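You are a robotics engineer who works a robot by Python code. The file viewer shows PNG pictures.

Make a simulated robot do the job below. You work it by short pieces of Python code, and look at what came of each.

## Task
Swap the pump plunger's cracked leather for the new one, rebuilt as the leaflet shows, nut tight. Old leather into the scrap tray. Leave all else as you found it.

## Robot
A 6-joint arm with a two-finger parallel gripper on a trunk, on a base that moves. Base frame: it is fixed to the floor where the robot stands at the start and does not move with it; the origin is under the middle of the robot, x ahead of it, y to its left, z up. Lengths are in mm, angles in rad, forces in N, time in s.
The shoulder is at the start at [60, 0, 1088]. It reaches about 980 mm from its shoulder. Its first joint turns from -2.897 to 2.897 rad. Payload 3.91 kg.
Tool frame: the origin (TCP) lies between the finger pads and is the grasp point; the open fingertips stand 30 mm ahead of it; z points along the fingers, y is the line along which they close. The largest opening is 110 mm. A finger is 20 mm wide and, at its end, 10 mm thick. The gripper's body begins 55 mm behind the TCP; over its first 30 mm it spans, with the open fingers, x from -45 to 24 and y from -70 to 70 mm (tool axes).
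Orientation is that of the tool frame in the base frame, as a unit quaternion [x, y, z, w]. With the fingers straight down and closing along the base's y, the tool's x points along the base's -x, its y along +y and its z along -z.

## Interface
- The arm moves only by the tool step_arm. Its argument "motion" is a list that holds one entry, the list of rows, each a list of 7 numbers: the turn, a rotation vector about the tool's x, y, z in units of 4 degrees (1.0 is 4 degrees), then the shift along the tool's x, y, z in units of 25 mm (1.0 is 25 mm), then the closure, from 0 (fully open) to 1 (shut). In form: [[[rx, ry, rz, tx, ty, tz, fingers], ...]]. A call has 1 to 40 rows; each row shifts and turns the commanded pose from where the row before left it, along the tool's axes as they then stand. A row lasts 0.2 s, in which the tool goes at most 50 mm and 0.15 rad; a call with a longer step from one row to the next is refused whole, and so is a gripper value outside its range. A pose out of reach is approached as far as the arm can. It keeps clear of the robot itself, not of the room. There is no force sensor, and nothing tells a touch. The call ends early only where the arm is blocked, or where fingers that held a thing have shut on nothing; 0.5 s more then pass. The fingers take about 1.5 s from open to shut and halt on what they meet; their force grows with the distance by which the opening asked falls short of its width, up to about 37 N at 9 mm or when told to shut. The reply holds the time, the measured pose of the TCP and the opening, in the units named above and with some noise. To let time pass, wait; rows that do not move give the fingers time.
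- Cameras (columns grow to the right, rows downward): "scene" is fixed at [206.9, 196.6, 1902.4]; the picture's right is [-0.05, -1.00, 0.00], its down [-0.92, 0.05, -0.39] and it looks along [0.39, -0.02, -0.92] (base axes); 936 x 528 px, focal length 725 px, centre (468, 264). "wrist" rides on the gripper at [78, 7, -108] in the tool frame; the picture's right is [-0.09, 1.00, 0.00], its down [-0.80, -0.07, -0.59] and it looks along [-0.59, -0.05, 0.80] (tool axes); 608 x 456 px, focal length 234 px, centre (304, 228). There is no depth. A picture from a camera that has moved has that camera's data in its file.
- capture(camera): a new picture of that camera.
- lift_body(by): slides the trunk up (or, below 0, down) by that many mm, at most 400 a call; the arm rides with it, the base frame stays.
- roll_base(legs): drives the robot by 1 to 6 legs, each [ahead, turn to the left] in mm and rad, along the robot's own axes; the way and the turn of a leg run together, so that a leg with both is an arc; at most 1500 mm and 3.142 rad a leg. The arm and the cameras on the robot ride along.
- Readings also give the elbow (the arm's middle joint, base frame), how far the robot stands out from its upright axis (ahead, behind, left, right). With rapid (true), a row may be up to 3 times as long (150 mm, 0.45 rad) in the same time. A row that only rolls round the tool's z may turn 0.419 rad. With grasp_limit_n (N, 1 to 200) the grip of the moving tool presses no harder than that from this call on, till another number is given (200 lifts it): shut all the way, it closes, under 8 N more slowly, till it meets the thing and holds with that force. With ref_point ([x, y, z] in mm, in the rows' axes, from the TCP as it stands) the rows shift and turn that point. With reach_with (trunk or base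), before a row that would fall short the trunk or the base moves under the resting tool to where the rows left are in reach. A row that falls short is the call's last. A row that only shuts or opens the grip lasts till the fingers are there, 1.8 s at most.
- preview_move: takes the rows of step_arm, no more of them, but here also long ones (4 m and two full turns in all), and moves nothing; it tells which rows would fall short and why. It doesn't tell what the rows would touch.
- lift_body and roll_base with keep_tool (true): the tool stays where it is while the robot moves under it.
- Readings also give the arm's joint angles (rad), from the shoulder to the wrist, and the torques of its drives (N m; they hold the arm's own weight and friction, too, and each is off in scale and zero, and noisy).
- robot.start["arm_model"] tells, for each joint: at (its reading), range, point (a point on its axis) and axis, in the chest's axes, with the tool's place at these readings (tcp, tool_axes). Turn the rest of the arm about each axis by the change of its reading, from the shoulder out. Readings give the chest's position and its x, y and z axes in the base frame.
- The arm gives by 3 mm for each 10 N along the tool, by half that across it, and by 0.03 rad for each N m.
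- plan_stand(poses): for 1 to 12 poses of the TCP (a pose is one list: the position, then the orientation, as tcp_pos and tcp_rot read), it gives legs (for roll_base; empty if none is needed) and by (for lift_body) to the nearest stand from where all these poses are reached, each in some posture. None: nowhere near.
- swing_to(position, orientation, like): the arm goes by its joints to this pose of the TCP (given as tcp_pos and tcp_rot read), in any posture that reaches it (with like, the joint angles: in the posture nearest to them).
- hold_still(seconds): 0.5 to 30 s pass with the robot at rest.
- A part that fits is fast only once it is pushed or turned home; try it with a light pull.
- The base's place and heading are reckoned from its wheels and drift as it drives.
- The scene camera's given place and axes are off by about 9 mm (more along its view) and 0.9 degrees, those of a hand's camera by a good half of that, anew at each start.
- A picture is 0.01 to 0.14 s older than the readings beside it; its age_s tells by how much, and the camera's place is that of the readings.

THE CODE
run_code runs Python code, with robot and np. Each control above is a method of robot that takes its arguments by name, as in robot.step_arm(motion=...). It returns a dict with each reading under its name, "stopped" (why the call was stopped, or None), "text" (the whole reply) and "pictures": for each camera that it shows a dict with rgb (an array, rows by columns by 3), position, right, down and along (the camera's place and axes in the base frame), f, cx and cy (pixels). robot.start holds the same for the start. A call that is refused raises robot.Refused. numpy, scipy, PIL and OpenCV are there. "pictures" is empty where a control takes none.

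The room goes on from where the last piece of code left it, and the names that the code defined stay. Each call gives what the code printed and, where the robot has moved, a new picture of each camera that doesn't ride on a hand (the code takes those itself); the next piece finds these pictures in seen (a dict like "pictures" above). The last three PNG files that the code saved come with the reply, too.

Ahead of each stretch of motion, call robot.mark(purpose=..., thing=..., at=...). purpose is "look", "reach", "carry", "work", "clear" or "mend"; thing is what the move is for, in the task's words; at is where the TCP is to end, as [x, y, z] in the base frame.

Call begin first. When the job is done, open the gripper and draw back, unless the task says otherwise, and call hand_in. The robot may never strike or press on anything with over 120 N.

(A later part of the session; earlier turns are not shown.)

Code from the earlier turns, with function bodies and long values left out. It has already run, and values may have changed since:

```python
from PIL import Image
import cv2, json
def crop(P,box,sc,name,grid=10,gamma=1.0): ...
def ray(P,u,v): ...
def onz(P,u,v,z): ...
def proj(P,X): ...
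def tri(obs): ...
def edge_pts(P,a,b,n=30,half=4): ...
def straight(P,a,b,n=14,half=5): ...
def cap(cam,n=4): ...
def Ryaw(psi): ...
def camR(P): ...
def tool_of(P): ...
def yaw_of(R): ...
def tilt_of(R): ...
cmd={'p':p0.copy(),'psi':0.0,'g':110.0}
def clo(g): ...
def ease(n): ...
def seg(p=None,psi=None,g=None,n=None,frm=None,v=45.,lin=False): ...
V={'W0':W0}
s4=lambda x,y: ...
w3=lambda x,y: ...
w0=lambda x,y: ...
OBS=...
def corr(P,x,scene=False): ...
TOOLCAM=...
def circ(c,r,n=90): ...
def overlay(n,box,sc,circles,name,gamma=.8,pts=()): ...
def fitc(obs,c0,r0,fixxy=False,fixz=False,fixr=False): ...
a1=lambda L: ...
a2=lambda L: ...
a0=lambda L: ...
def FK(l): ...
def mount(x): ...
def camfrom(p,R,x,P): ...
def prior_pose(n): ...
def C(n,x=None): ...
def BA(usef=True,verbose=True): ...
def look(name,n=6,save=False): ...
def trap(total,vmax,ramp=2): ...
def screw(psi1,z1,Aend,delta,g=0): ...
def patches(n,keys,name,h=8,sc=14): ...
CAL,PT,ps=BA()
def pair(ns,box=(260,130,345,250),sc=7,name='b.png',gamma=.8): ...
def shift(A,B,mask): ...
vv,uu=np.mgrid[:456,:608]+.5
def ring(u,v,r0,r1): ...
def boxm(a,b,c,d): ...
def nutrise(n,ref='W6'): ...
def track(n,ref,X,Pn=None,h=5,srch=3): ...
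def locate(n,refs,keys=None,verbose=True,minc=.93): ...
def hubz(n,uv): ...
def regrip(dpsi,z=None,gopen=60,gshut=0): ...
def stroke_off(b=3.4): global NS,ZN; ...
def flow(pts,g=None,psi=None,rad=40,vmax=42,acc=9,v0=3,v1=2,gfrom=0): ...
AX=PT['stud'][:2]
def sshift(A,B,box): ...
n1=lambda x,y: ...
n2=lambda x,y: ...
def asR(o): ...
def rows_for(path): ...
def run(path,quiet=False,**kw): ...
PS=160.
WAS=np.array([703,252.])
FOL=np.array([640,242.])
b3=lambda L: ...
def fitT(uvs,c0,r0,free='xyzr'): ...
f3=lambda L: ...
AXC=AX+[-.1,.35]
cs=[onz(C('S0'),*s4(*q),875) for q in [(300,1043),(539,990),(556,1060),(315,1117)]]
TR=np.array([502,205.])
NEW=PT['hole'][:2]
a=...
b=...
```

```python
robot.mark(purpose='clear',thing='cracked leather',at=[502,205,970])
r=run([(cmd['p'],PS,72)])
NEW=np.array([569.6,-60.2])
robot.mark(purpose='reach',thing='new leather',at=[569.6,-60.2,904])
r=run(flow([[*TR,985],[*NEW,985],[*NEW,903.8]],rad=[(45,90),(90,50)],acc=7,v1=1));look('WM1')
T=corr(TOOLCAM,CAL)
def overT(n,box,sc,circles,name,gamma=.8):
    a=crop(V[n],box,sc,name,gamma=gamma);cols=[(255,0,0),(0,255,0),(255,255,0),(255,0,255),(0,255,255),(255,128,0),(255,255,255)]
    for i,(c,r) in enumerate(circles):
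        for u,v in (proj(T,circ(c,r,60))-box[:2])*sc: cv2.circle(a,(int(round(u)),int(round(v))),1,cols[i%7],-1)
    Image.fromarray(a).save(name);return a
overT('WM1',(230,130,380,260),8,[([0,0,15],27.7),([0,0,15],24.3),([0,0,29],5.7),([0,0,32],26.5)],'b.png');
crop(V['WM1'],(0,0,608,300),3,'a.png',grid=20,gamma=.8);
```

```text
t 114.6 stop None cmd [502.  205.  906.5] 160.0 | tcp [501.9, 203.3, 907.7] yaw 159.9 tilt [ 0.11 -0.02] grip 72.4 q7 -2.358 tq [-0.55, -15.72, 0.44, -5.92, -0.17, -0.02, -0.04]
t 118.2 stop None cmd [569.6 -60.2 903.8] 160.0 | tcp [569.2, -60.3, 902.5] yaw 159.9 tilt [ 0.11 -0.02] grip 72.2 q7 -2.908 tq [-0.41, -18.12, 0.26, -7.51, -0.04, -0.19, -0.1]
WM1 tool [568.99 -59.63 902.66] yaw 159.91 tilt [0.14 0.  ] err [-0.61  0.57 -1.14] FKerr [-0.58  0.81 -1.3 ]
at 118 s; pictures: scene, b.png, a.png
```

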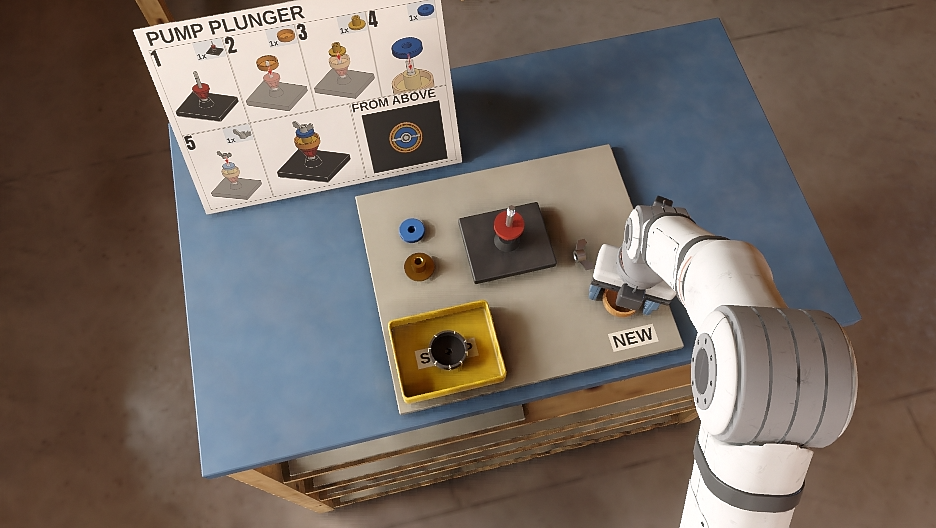

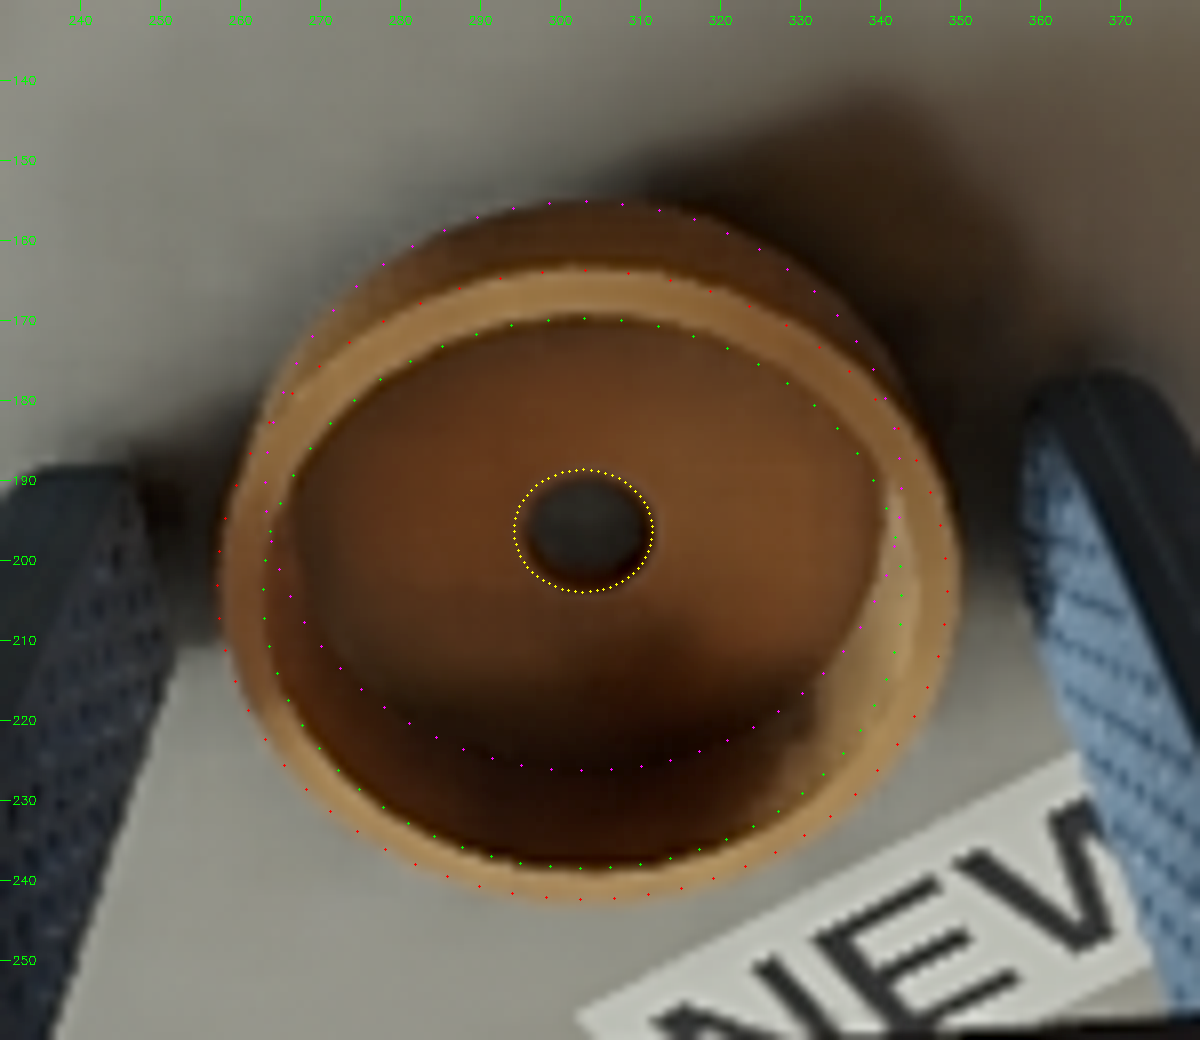

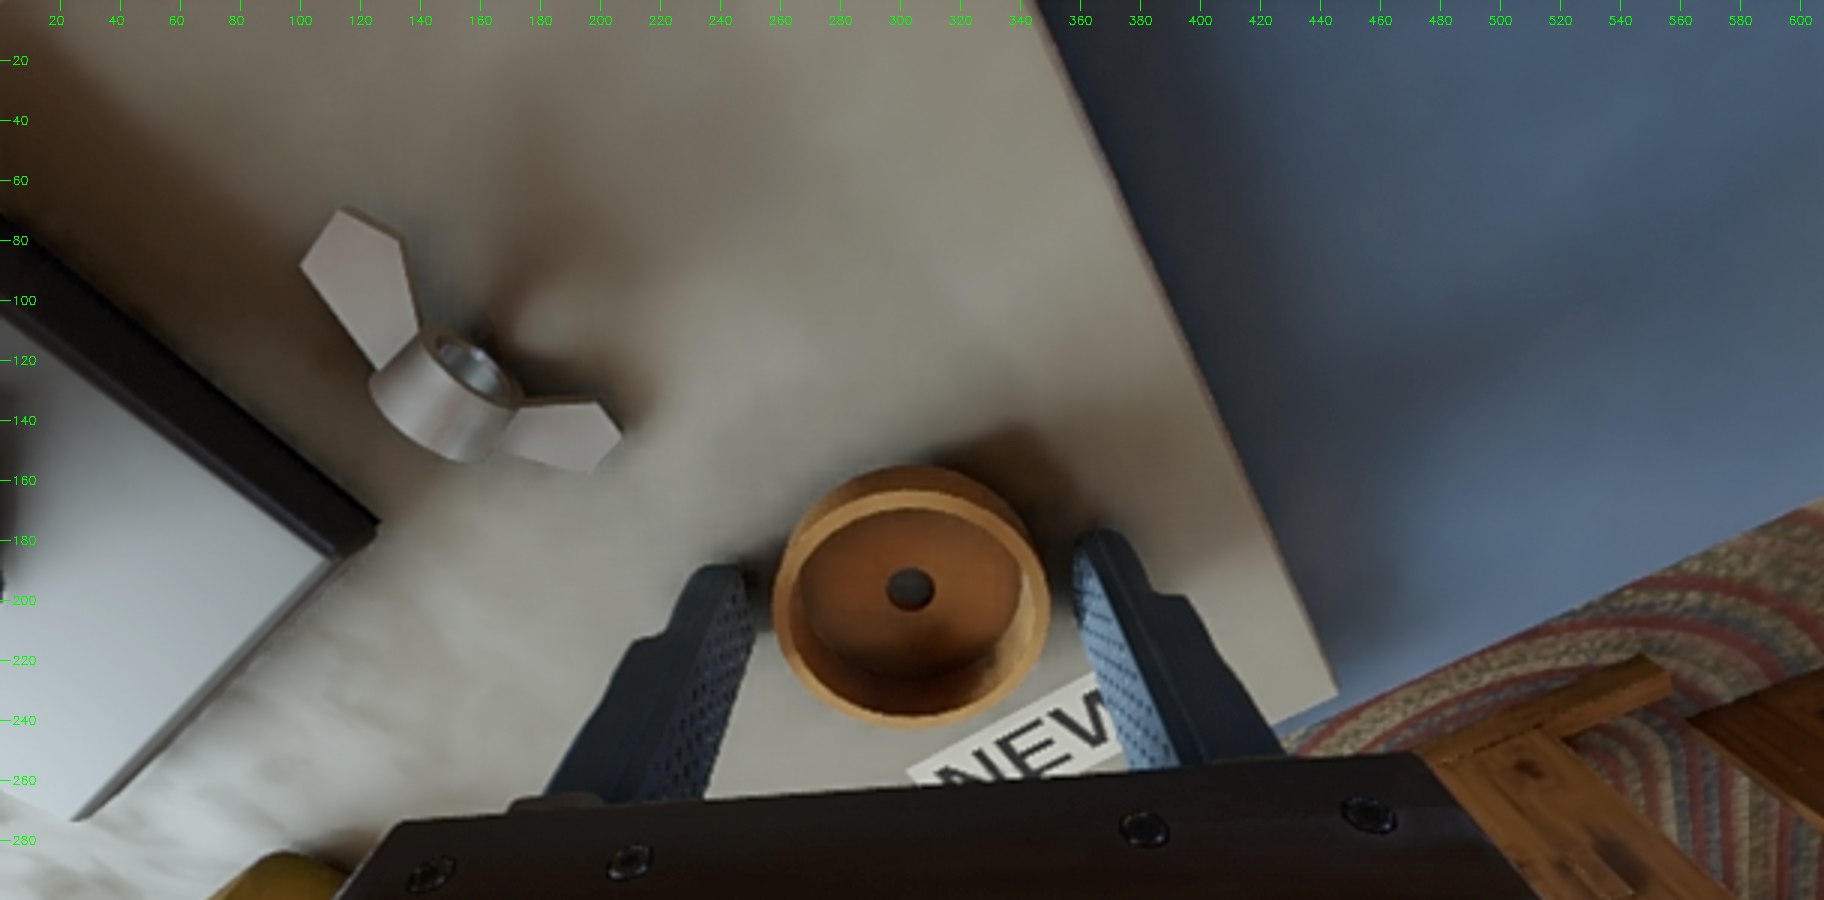

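```python
robot.mark(purpose='carry',thing='new leather',at=[671.4,105,979])
r=run([(cmd['p'],PS,0)]);look('WM2')
AXC=AX+[-.2,.2]
r=run(flow([[*NEW,1066],[*AXC,1060],[*AXC,1034.5]],rad=[(110,100),(60,17)],acc=7,v1=1))
look('WM3');locate('WM3',['W6','W1','W3'],keys=[k for k in OBS if k not in('wL','wR','stud','hole','sFR','sNR')])
pair(['WM2','WM3'],box=(245,130,360,260),sc=7,gamma=.8)
```

```text
t 119.3 stop None cmd [569.6 -60.2 903.8] 160.0 | tcp [569.6, -60.1, 902.7] yaw 159.9 tilt [0.13 0.09] grip 55.5 q7 -2.909 tq [-0.07, -18.54, 0.38, -7.26, -0.03, -0.07, -0.1]
WM2 tool [569.41 -59.41 902.85] yaw 159.90 tilt [0.13 0.09] err [-0.19  0.79 -0.95] FKerr [ 0.    0.88 -0.81]
t 122.8 stop None cmd [ 671.3  105.  1034.5] 160.0 | tcp [672.3, 105.1, 1032.0] yaw 160.0 tilt [0.02 0.11] grip 55.5 q7 -2.621 tq [-0.25, -20.77, 0.39, -10.22, -0.09, 0.17, -0.06]
WM3 tool [ 670.85  105.97 1032.28] yaw 159.95 tilt [0.06 0.06] err [-0.41  0.98 -2.22] FKerr [ 0.33 -0.18 -1.78]
WM3 pose [ 671.65  104.92 1032.71] yaw 160.00 tilt [ 0.1  -0.02] -cmd [ 0.4  -0.07 -1.79] -FK [ 0.06  0.11 -0.01] n 9 rms 0.16 stud in tool [-0.2   0.2  35.38]
at 123 s; pictures: scene, b.png
```

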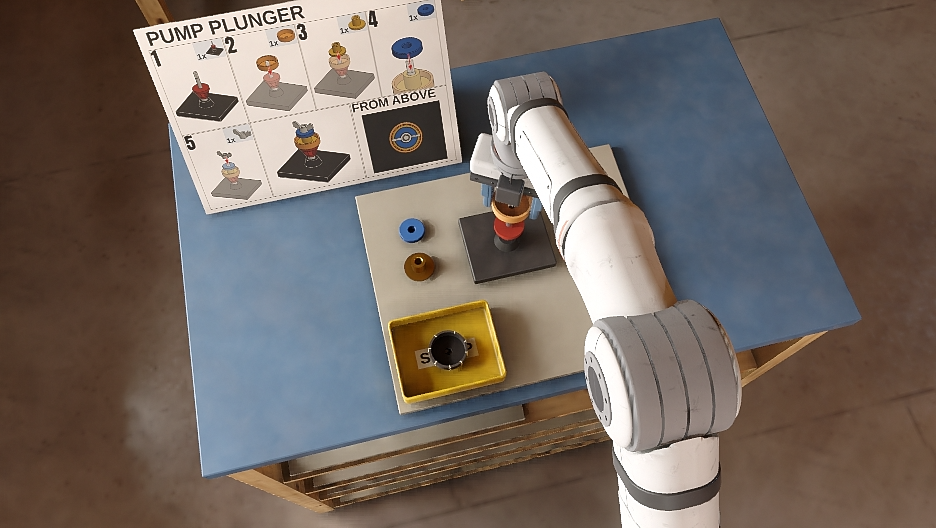

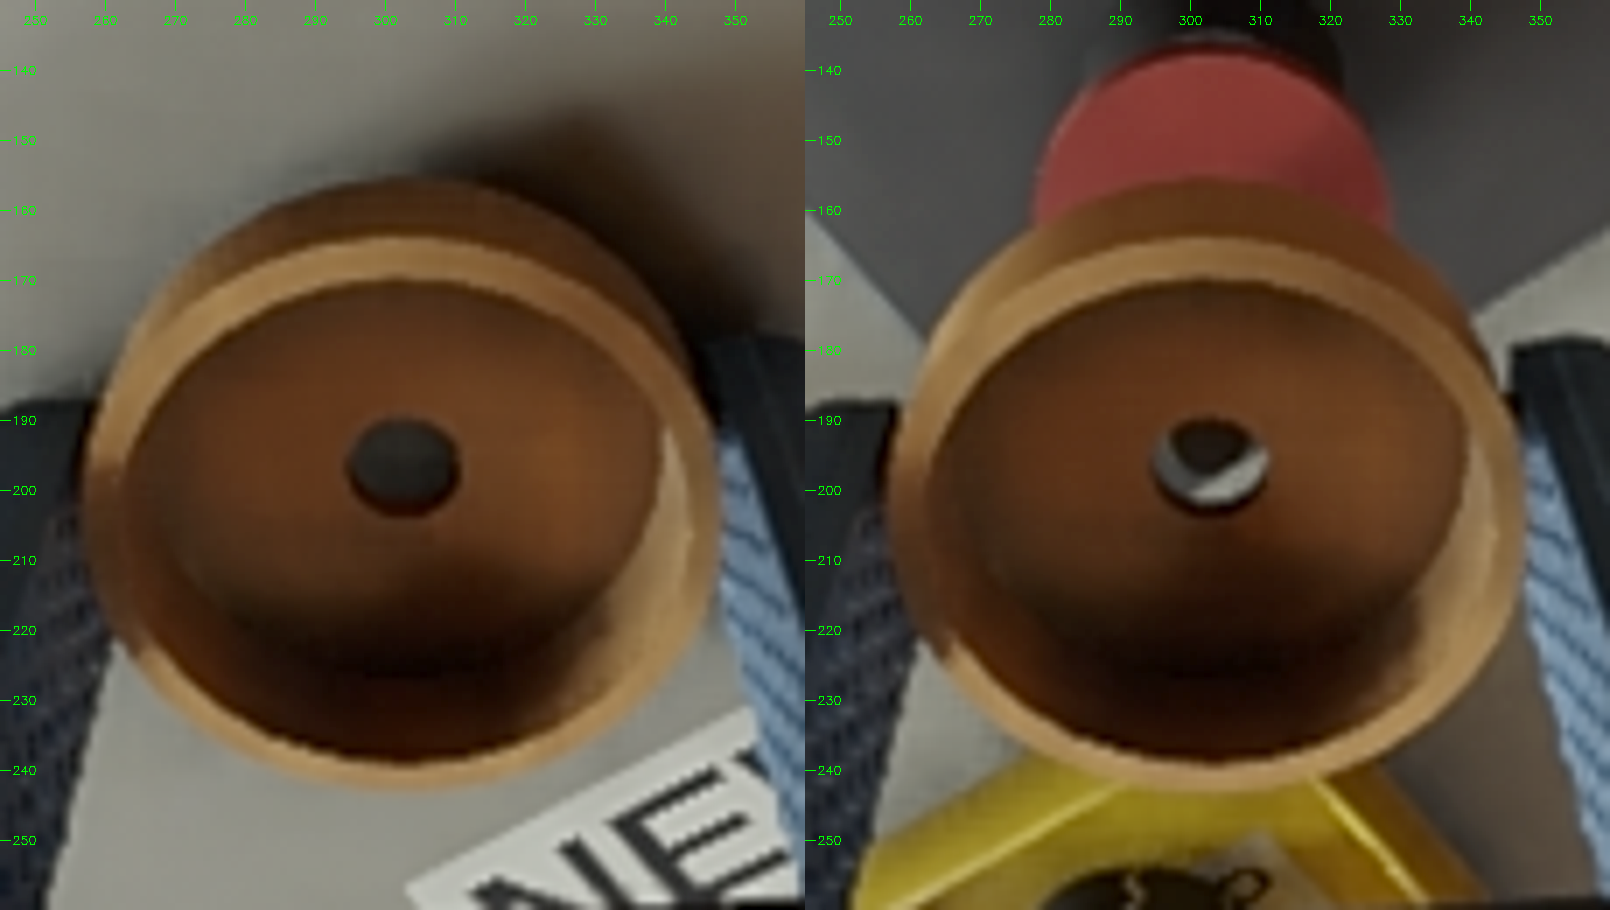

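```python
KEYS=[k for k in OBS if k not in('wL','wR','stud','hole','sFR','sNR')]
r=run(seg([*AXC,1026],n=5));look('WM4');locate('WM4',['W6','W1','W3'],keys=KEYS)
ns=['WM4']
if r['joint torques'][1]<-17.5:
    r=run(seg([*AXC,983],n=10));look('WM5');locate('WM5',['W6','W1','W3'],keys=KEYS);ns+=['WM5']
pair(ns,box=(245,130,360,260),sc=7,gamma=.8)
```

```text
t 123.9 stop None cmd [ 671.3  105.  1026. ] 160.0 | tcp [672.6, 104.6, 1023.1] yaw 160.0 tilt [0. 0.] grip 55.5 q7 -2.621 tq [-0.1, -21.35, 0.41, -10.14, -0.1, -0.06, -0.09]
WM4 tool [ 672.06  105.77 1023.05] yaw 159.94 tilt [-0.02  0.05] err [ 0.8   0.77 -2.95] FKerr [ 0.97  0.03 -1.89]
WM4 pose [ 672.24  105.17 1024.17] yaw 159.98 tilt [ 0.03 -0.01] -cmd [ 0.98  0.18 -1.83] -FK [0.01 0.15 0.06] n 9 rms 0.14 stud in tool [-0.62  0.62 26.84]
t 126.3 stop None cmd [671.3 105.  983. ] 160.0 | tcp [671.4, 105.2, 979.2] yaw 160.0 tilt [0.02 0.11] grip 55.5 q7 -2.623 tq [-0.01, -21.81, 0.26, -9.83, -0.15, 0.01, -0.09]
WM5 tool [670.71 105.97 979.65] yaw 159.94 tilt [0.04 0.13] err [-0.55  0.97 -3.35] FKerr [-0.34 -0.21 -3.41]
WM5 pose [671.52 104.35 980.88] yaw 159.94 tilt [0.07 0.01] -cmd [ 0.26 -0.65 -2.12] -FK [ 0.61 -0.43  1.29] n 9 rms 0.31 stud in tool [ -0.2   -0.41 -16.45]
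at 126 s; pictures: scene, b.png
```

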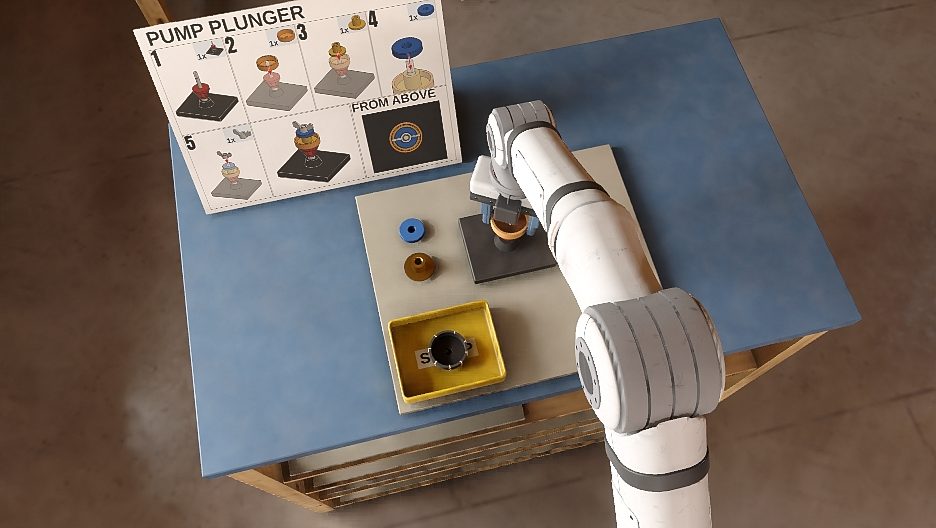

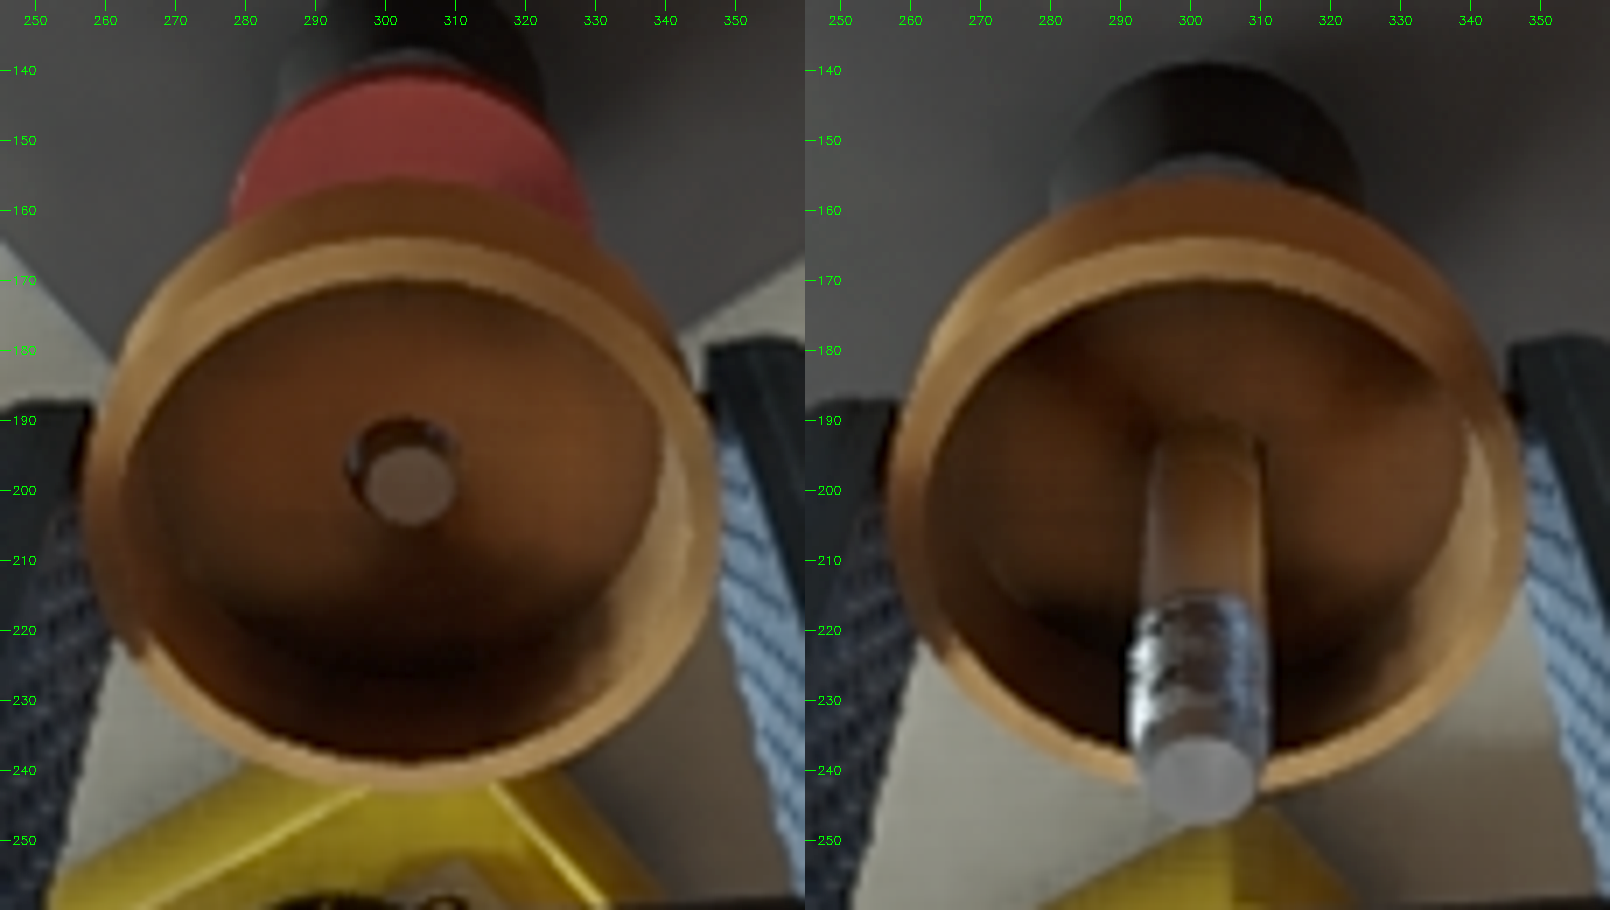

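```python
r=run(seg([*AXC,977.8],n=3));look('WM6');locate('WM6',['W6','W1','W3'],keys=KEYS)
pair(['WL2','WM6'],box=(245,130,360,260),sc=7,gamma=.8)
V['S5']=cap('scene',6)
a=overlay('WF5',(190,50,350,235),5.5,[([*WAS,879.5],19.3),([*WAS,879.5],6.5),([*FOL,897],10.3),([*FOL,871],23)],'a.png')
b=overlay('S5',(390,210,450,290),12.72,[([*WAS,879.5],19.3),([*WAS,879.5],6.5),([*FOL,897],10.3),([*FOL,872],23)],'a.png')
Image.fromarray(np.hstack([a[:1010],b[:1010]])).save('a.png')
```

```text
t 127.1 stop None cmd [671.3 105.  977.8] 160.0 | tcp [672.0, 104.1, 976.4] yaw 159.9 tilt [0.25 0.07] grip 55.5 q7 -2.623 tq [-0.6, -18.4, 0.24, -6.99, -0.06, 0.63, -0.06]
WM6 tool [670.34 105.16 977.  ] yaw 159.89 tilt [0.22 0.09] err [-0.92  0.17 -0.8 ] FKerr [-0.08 -0.24  0.13]
WM6 pose [671.75 104.56 978.49] yaw 159.93 tilt [ 0.28 -0.04] -cmd [ 0.49 -0.44  0.69] -FK [ 0.56 -0.2   0.55] n 9 rms 0.29 stud in tool [ -0.26  -0.14 -18.84]
at 127 s; pictures: scene, b.png, a.png
```

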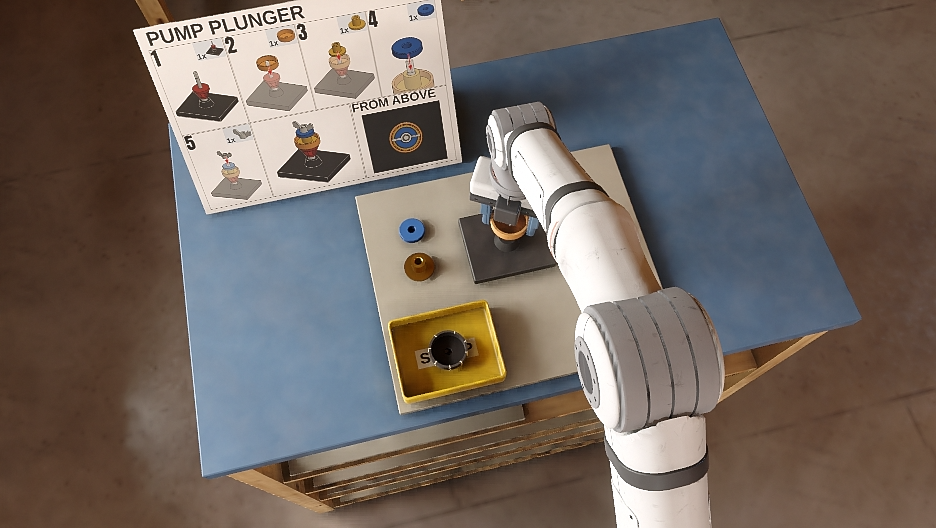

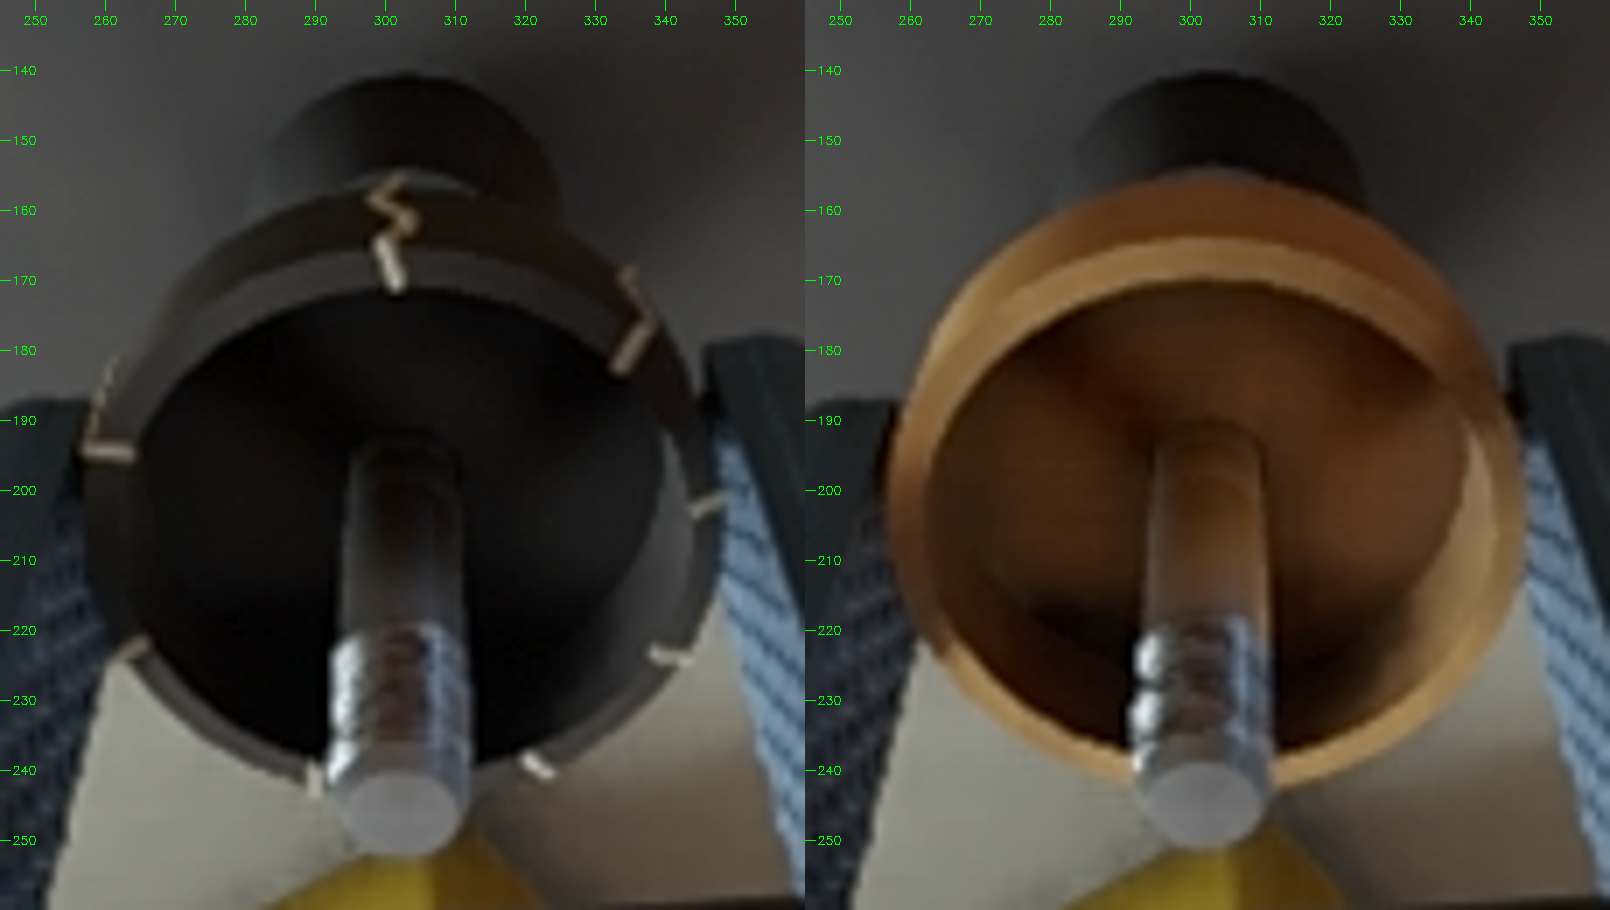

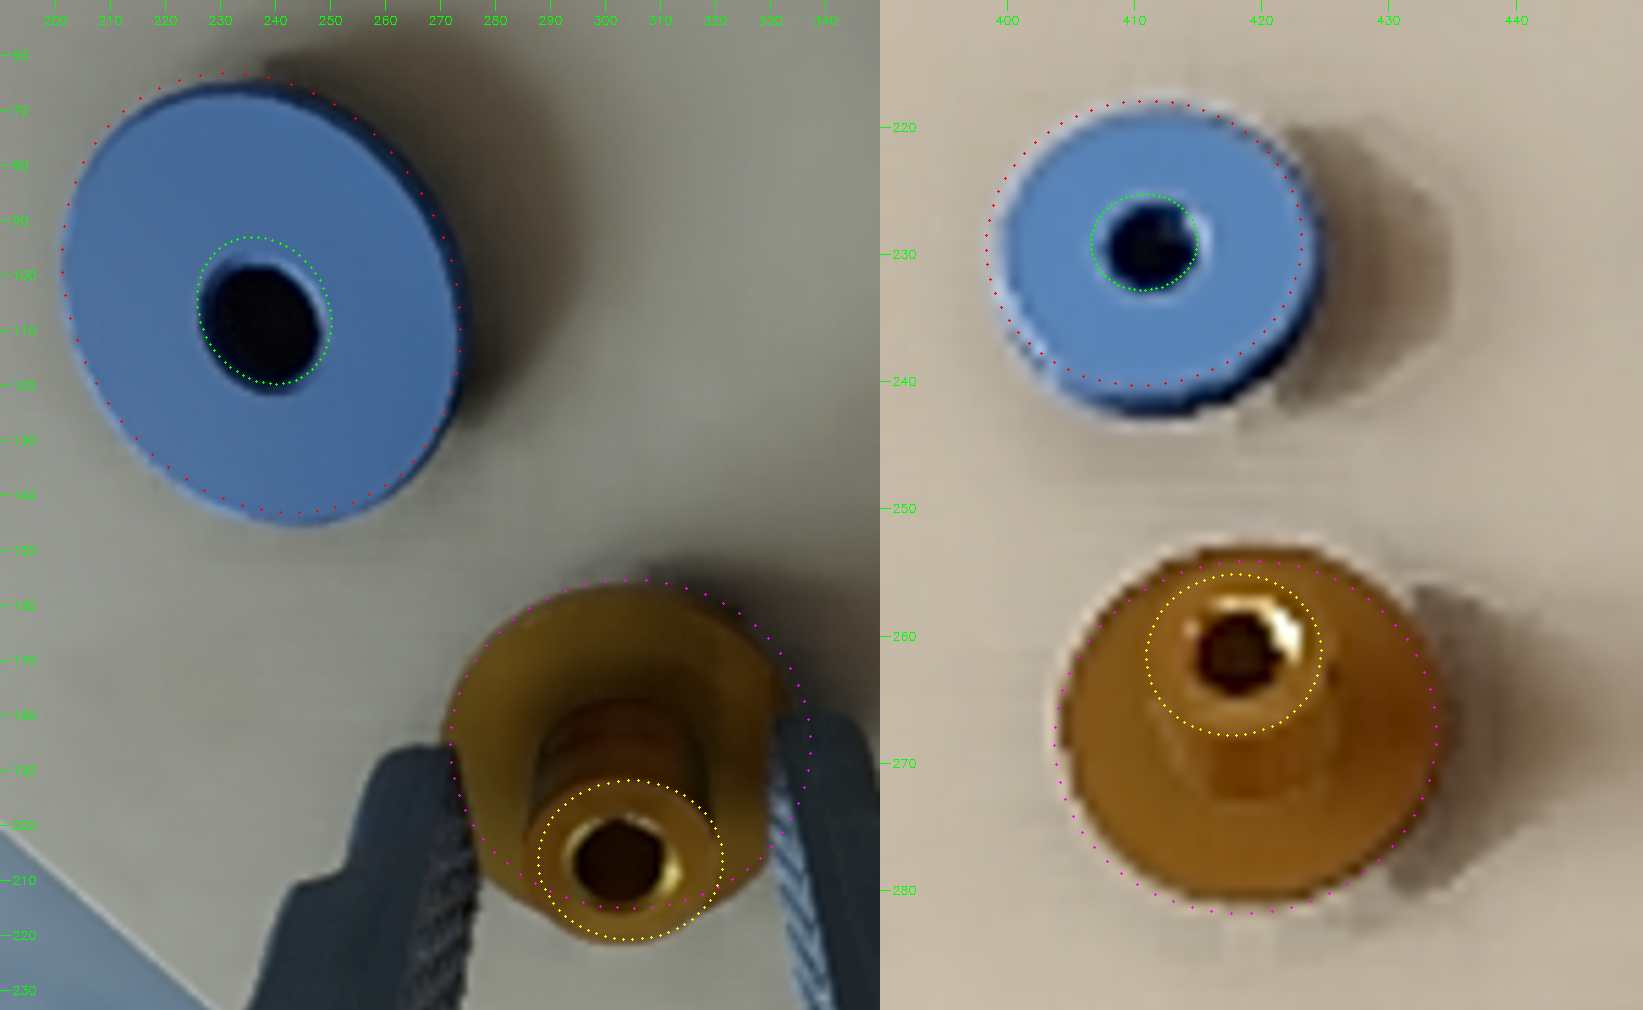

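```python
robot.mark(purpose='clear',thing='new leather',at=[671.3,105,1045])
r=run([(cmd['p'],PS,68)])
robot.mark(purpose='reach',thing='brass follower',at=[640,242,917])
r=run(flow([[*AXC,1060],[*FOL,1055],[*FOL,918.2]],g=38,gfrom=110,rad=[(22,45),(70,80)],acc=7,v1=1));look('WG1')
overT('WG1',(240,130,370,250),8,[([0,0,19],10.3),([0,0,19],5.4),([0,0,44.5],23)],'b.png');
print(shift(V['WF4'],V['WG1'],ring(302.5,203,0,14)),'washer',shift(V['WF4'],V['WG1'],boxm(200,60,280,145)),'plate',shift(V['WF4'],V['WG1'],boxm(425,170,460,195)))
```

```text
t 127.9 stop None cmd [671.3 105.  977.8] 160.0 | tcp [670.0, 105.3, 974.8] yaw 159.9 tilt [0.13 0.09] grip 68.5 q7 -2.621 tq [-0.16, -21.95, 0.25, -9.3, -0.09, -0.03, -0.08]
t 131.3 stop None cmd [640.  242.  918.2] 160.0 | tcp [641.7, 242.2, 914.4] yaw 159.9 tilt [0.25 0.07] grip 38.3 q7 -2.395 tq [-0.13, -22.5, 0.25, -8.55, -0.12, -0.04, -0.07]
WG1 tool [640.84 243.44 915.48] yaw 159.90 tilt [0.23 0.05] err [ 0.84  1.44 -2.72] FKerr [ 0.46  0.93 -2.56]
[0.92 0.84] washer [1.31 0.63] plate [1.19 1.  ]
at 131 s; pictures: scene, b.png
```

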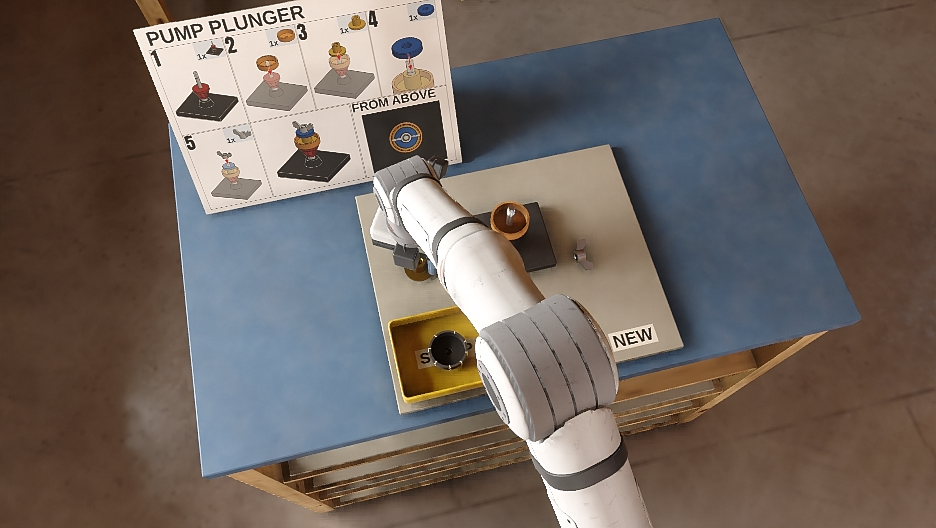

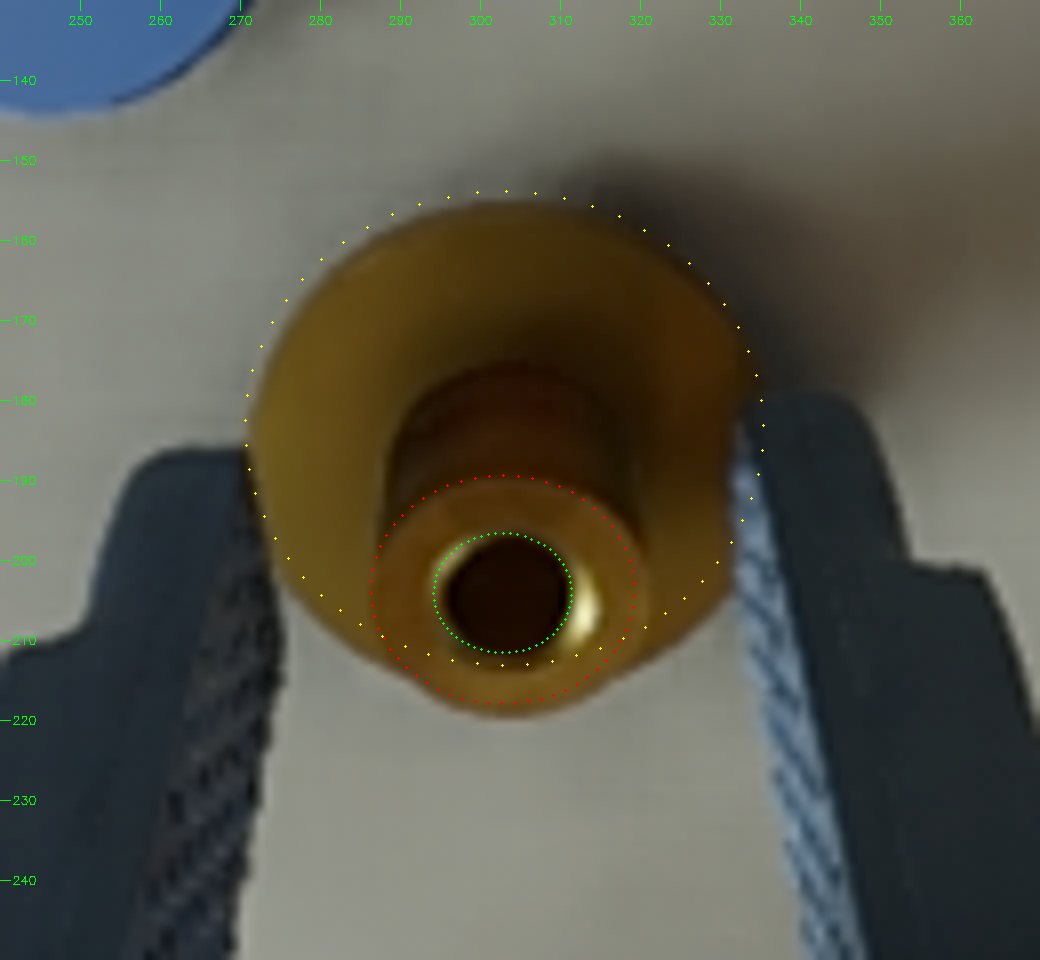

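```python
robot.mark(purpose='carry',thing='brass follower',at=[671.2,105,995])
r=run([(cmd['p'],PS,0)]);look('WG2')
AXC=AX+[-.45,.3]
r=run(flow([[*FOL,1082],[*AXC,1076],[*AXC,1048.5]],rad=[(100,75),(55,18)],acc=7,v1=1))
look('WG3');locate('WG3',['W6','W1','W3'],keys=KEYS)
print('in hand vs before',shift(V['WF3'],V['WG3'],ring(302.5,203,0,14)))
pair(['WF3','WG3'],box=(250,110,355,240),sc=8)
```

```text
t 132.0 stop None cmd [640.  242.  918.2] 160.0 | tcp [641.9, 242.2, 914.1] yaw 159.9 tilt [0.25 0.07] grip 20.0 q7 -2.395 tq [-0.05, -23.17, 0.35, -8.8, -0.08, -0.04, -0.09]
WG2 tool [641.04 243.43 915.13] yaw 159.90 tilt [0.23 0.05] err [ 1.04  1.43 -3.07] FKerr [ 0.36  0.93 -2.56]
t 135.2 stop None cmd [ 671.   105.1 1048.5] 160.0 | tcp [672.3, 106.3, 1046.4] yaw 159.9 tilt [0.25 0.07] grip 19.9 q7 -2.62 tq [-0.08, -21.7, 0.41, -10.34, -0.06, -0.02, -0.07]
WG3 tool [ 672.1   107.08 1046.7 ] yaw 159.89 tilt [0.26 0.07] err [ 1.1   1.98 -1.8 ] FKerr [ 0.96  1.11 -1.62]
WG3 pose [ 672.5   105.82 1047.03] yaw 160.06 tilt [0.03 0.04] -cmd [ 1.49  0.72 -1.47] -FK [ 0.53 -0.39  0.15] n 10 rms 0.64 stud in tool [-0.64  1.36 49.7 ]
in hand vs before [-0.12  1.43]
at 135 s; pictures: scene, b.png
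```

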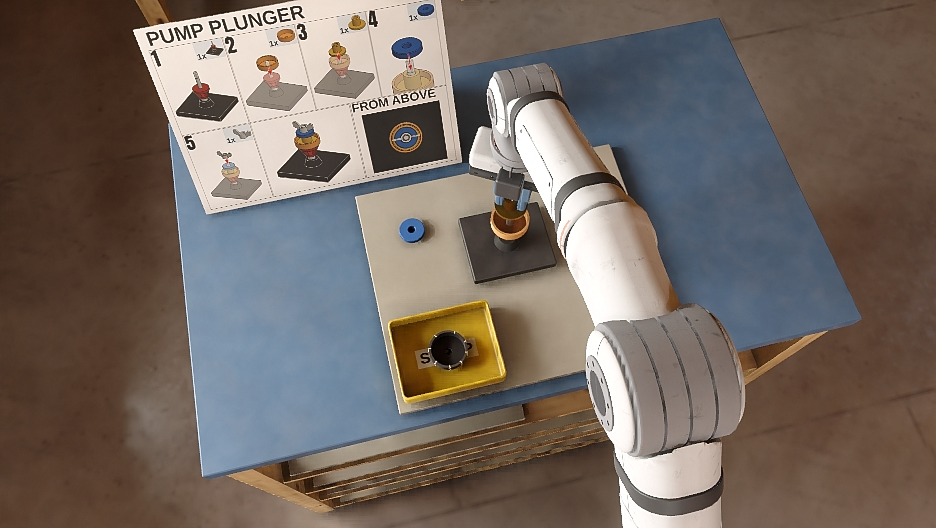

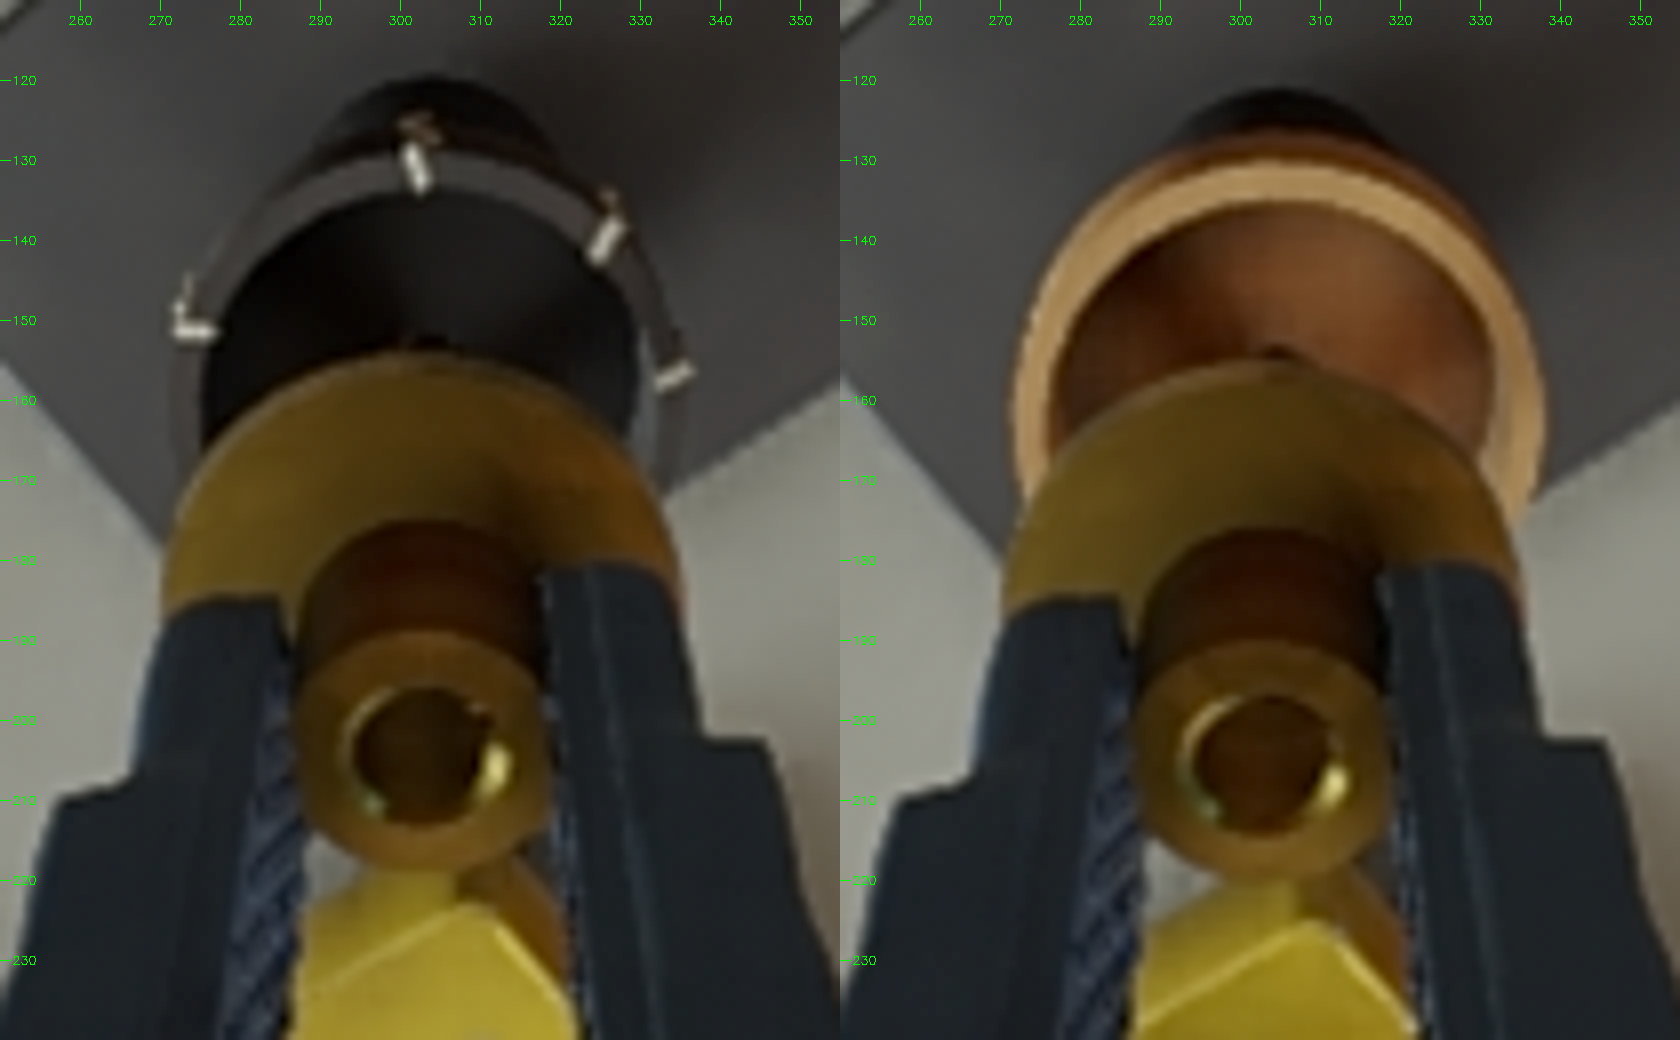

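```python
AXC=AXC+[-.8,-.85]
r=run([([*(AXC+[.3,.3]),1047.6],PS,0),([*AXC,1046],PS,0),([*AXC,1044],PS,0),([*AXC,1042],PS,0),([*AXC,1040],PS,0),([*AXC,1038.5],PS,0)]);look('WG4');locate('WG4',['W6','W1','W3'],keys=KEYS)
ns=['WG4']
pair(ns,box=(250,110,355,240),sc=8)
```

```text
t 136.6 stop None cmd [ 670.2  104.2 1038.5] 160.0 | tcp [671.0, 104.0, 1036.1] yaw 159.9 tilt [0.27 0.19] grip 19.9 q7 -2.625 tq [0.61, -21.07, 0.41, -10.34, -0.46, 0.16, -0.09]
WG4 tool [ 670.57  104.44 1037.1 ] yaw 159.93 tilt [0.29 0.18] err [ 0.37  0.19 -1.4 ] FKerr [ 0.7   0.27 -0.97]
WG4 pose [ 671.45  103.96 1037.3 ] yaw 160.04 tilt [0.07 0.18] -cmd [ 1.24 -0.28 -1.2 ] -FK [ 0.54 -0.55 -0.23] n 10 rms 0.70 stud in tool [-0.28 -0.65 39.98]
at 137 s; pictures: scene, b.png
```

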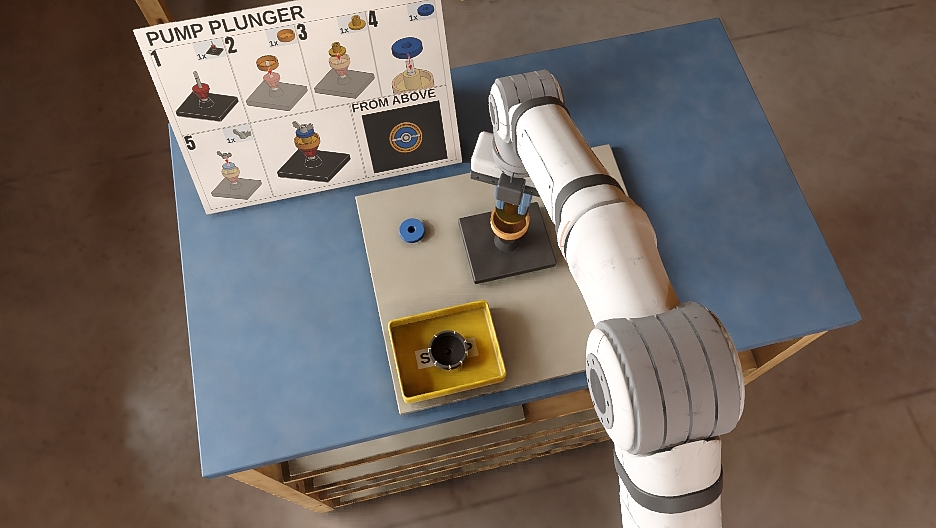

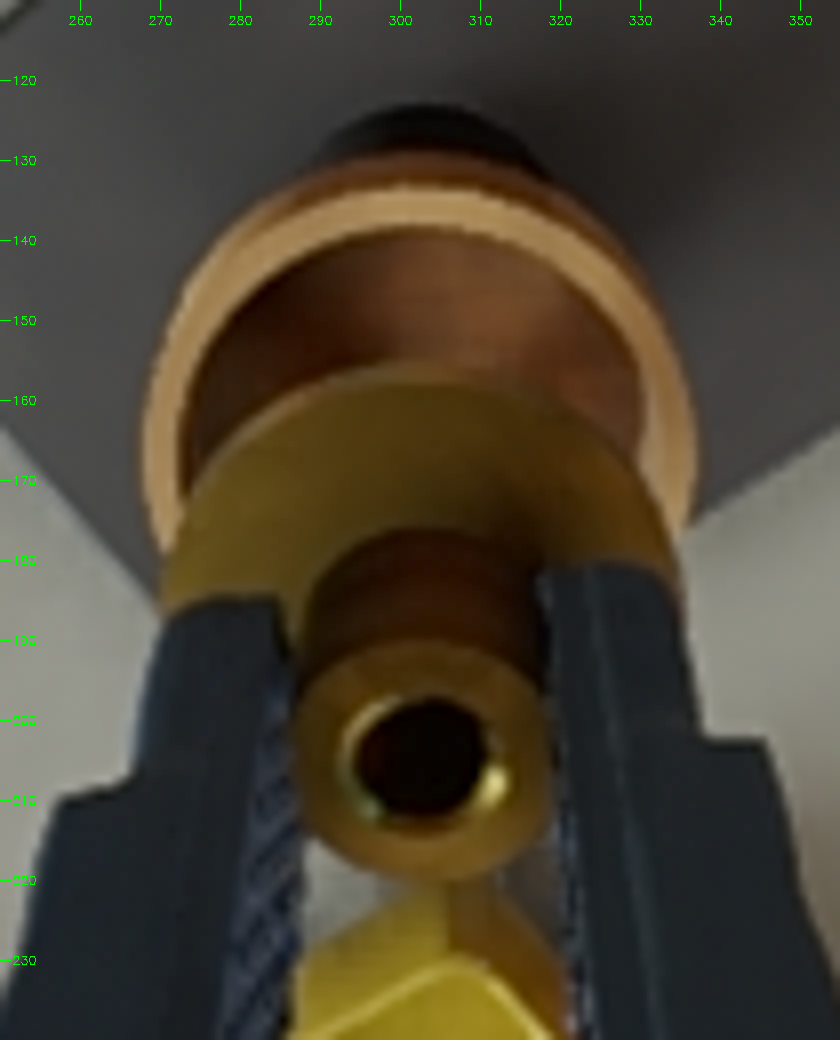

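```python
AXC=AXC+[.3,.65]
path=seg([*AXC,994],n=11);path=[(np.r_[AXC,p[2]] if i>0 else p,a,g) for i,(p,a,g) in enumerate(path)]
r=run(path);look('WG5');locate('WG5',['W6','W1','W3'],keys=KEYS)
print('hub',shift(V['WF2'],V['WG5'],ring(302.5,203,11,17)&(vv<205)),'stud',shift(V['WF2'],V['WG5'],ring(302.3,223.5,0,9)))
pair(['WF2','WG5'],box=(250,110,355,240),sc=8)
```

```text
t 139.0 stop None cmd [670.5 104.9 994. ] 160.0 | tcp [671.6, 104.3, 993.8] yaw 159.9 tilt [0.38 0.17] grip 19.9 q7 -2.621 tq [-0.58, -17.87, 0.26, -6.58, 0.06, 0.71, -0.07]
WG5 tool [671.03 105.01 993.69] yaw 159.89 tilt [0.39 0.16] err [ 0.52  0.11 -0.31] FKerr [ 0.04 -0.26  0.48]
WG5 pose [671.25 104.76 995.14] yaw 159.95 tilt [ 0.37 -0.04] -cmd [ 0.74 -0.14  1.14] -FK [0.7  0.12 0.66] n 9 rms 0.21 stud in tool [ 0.19 -0.11 -2.19]
hub [0.21 1.33] stud [-0.52  0.75]
at 139 s; pictures: scene, b.png
```

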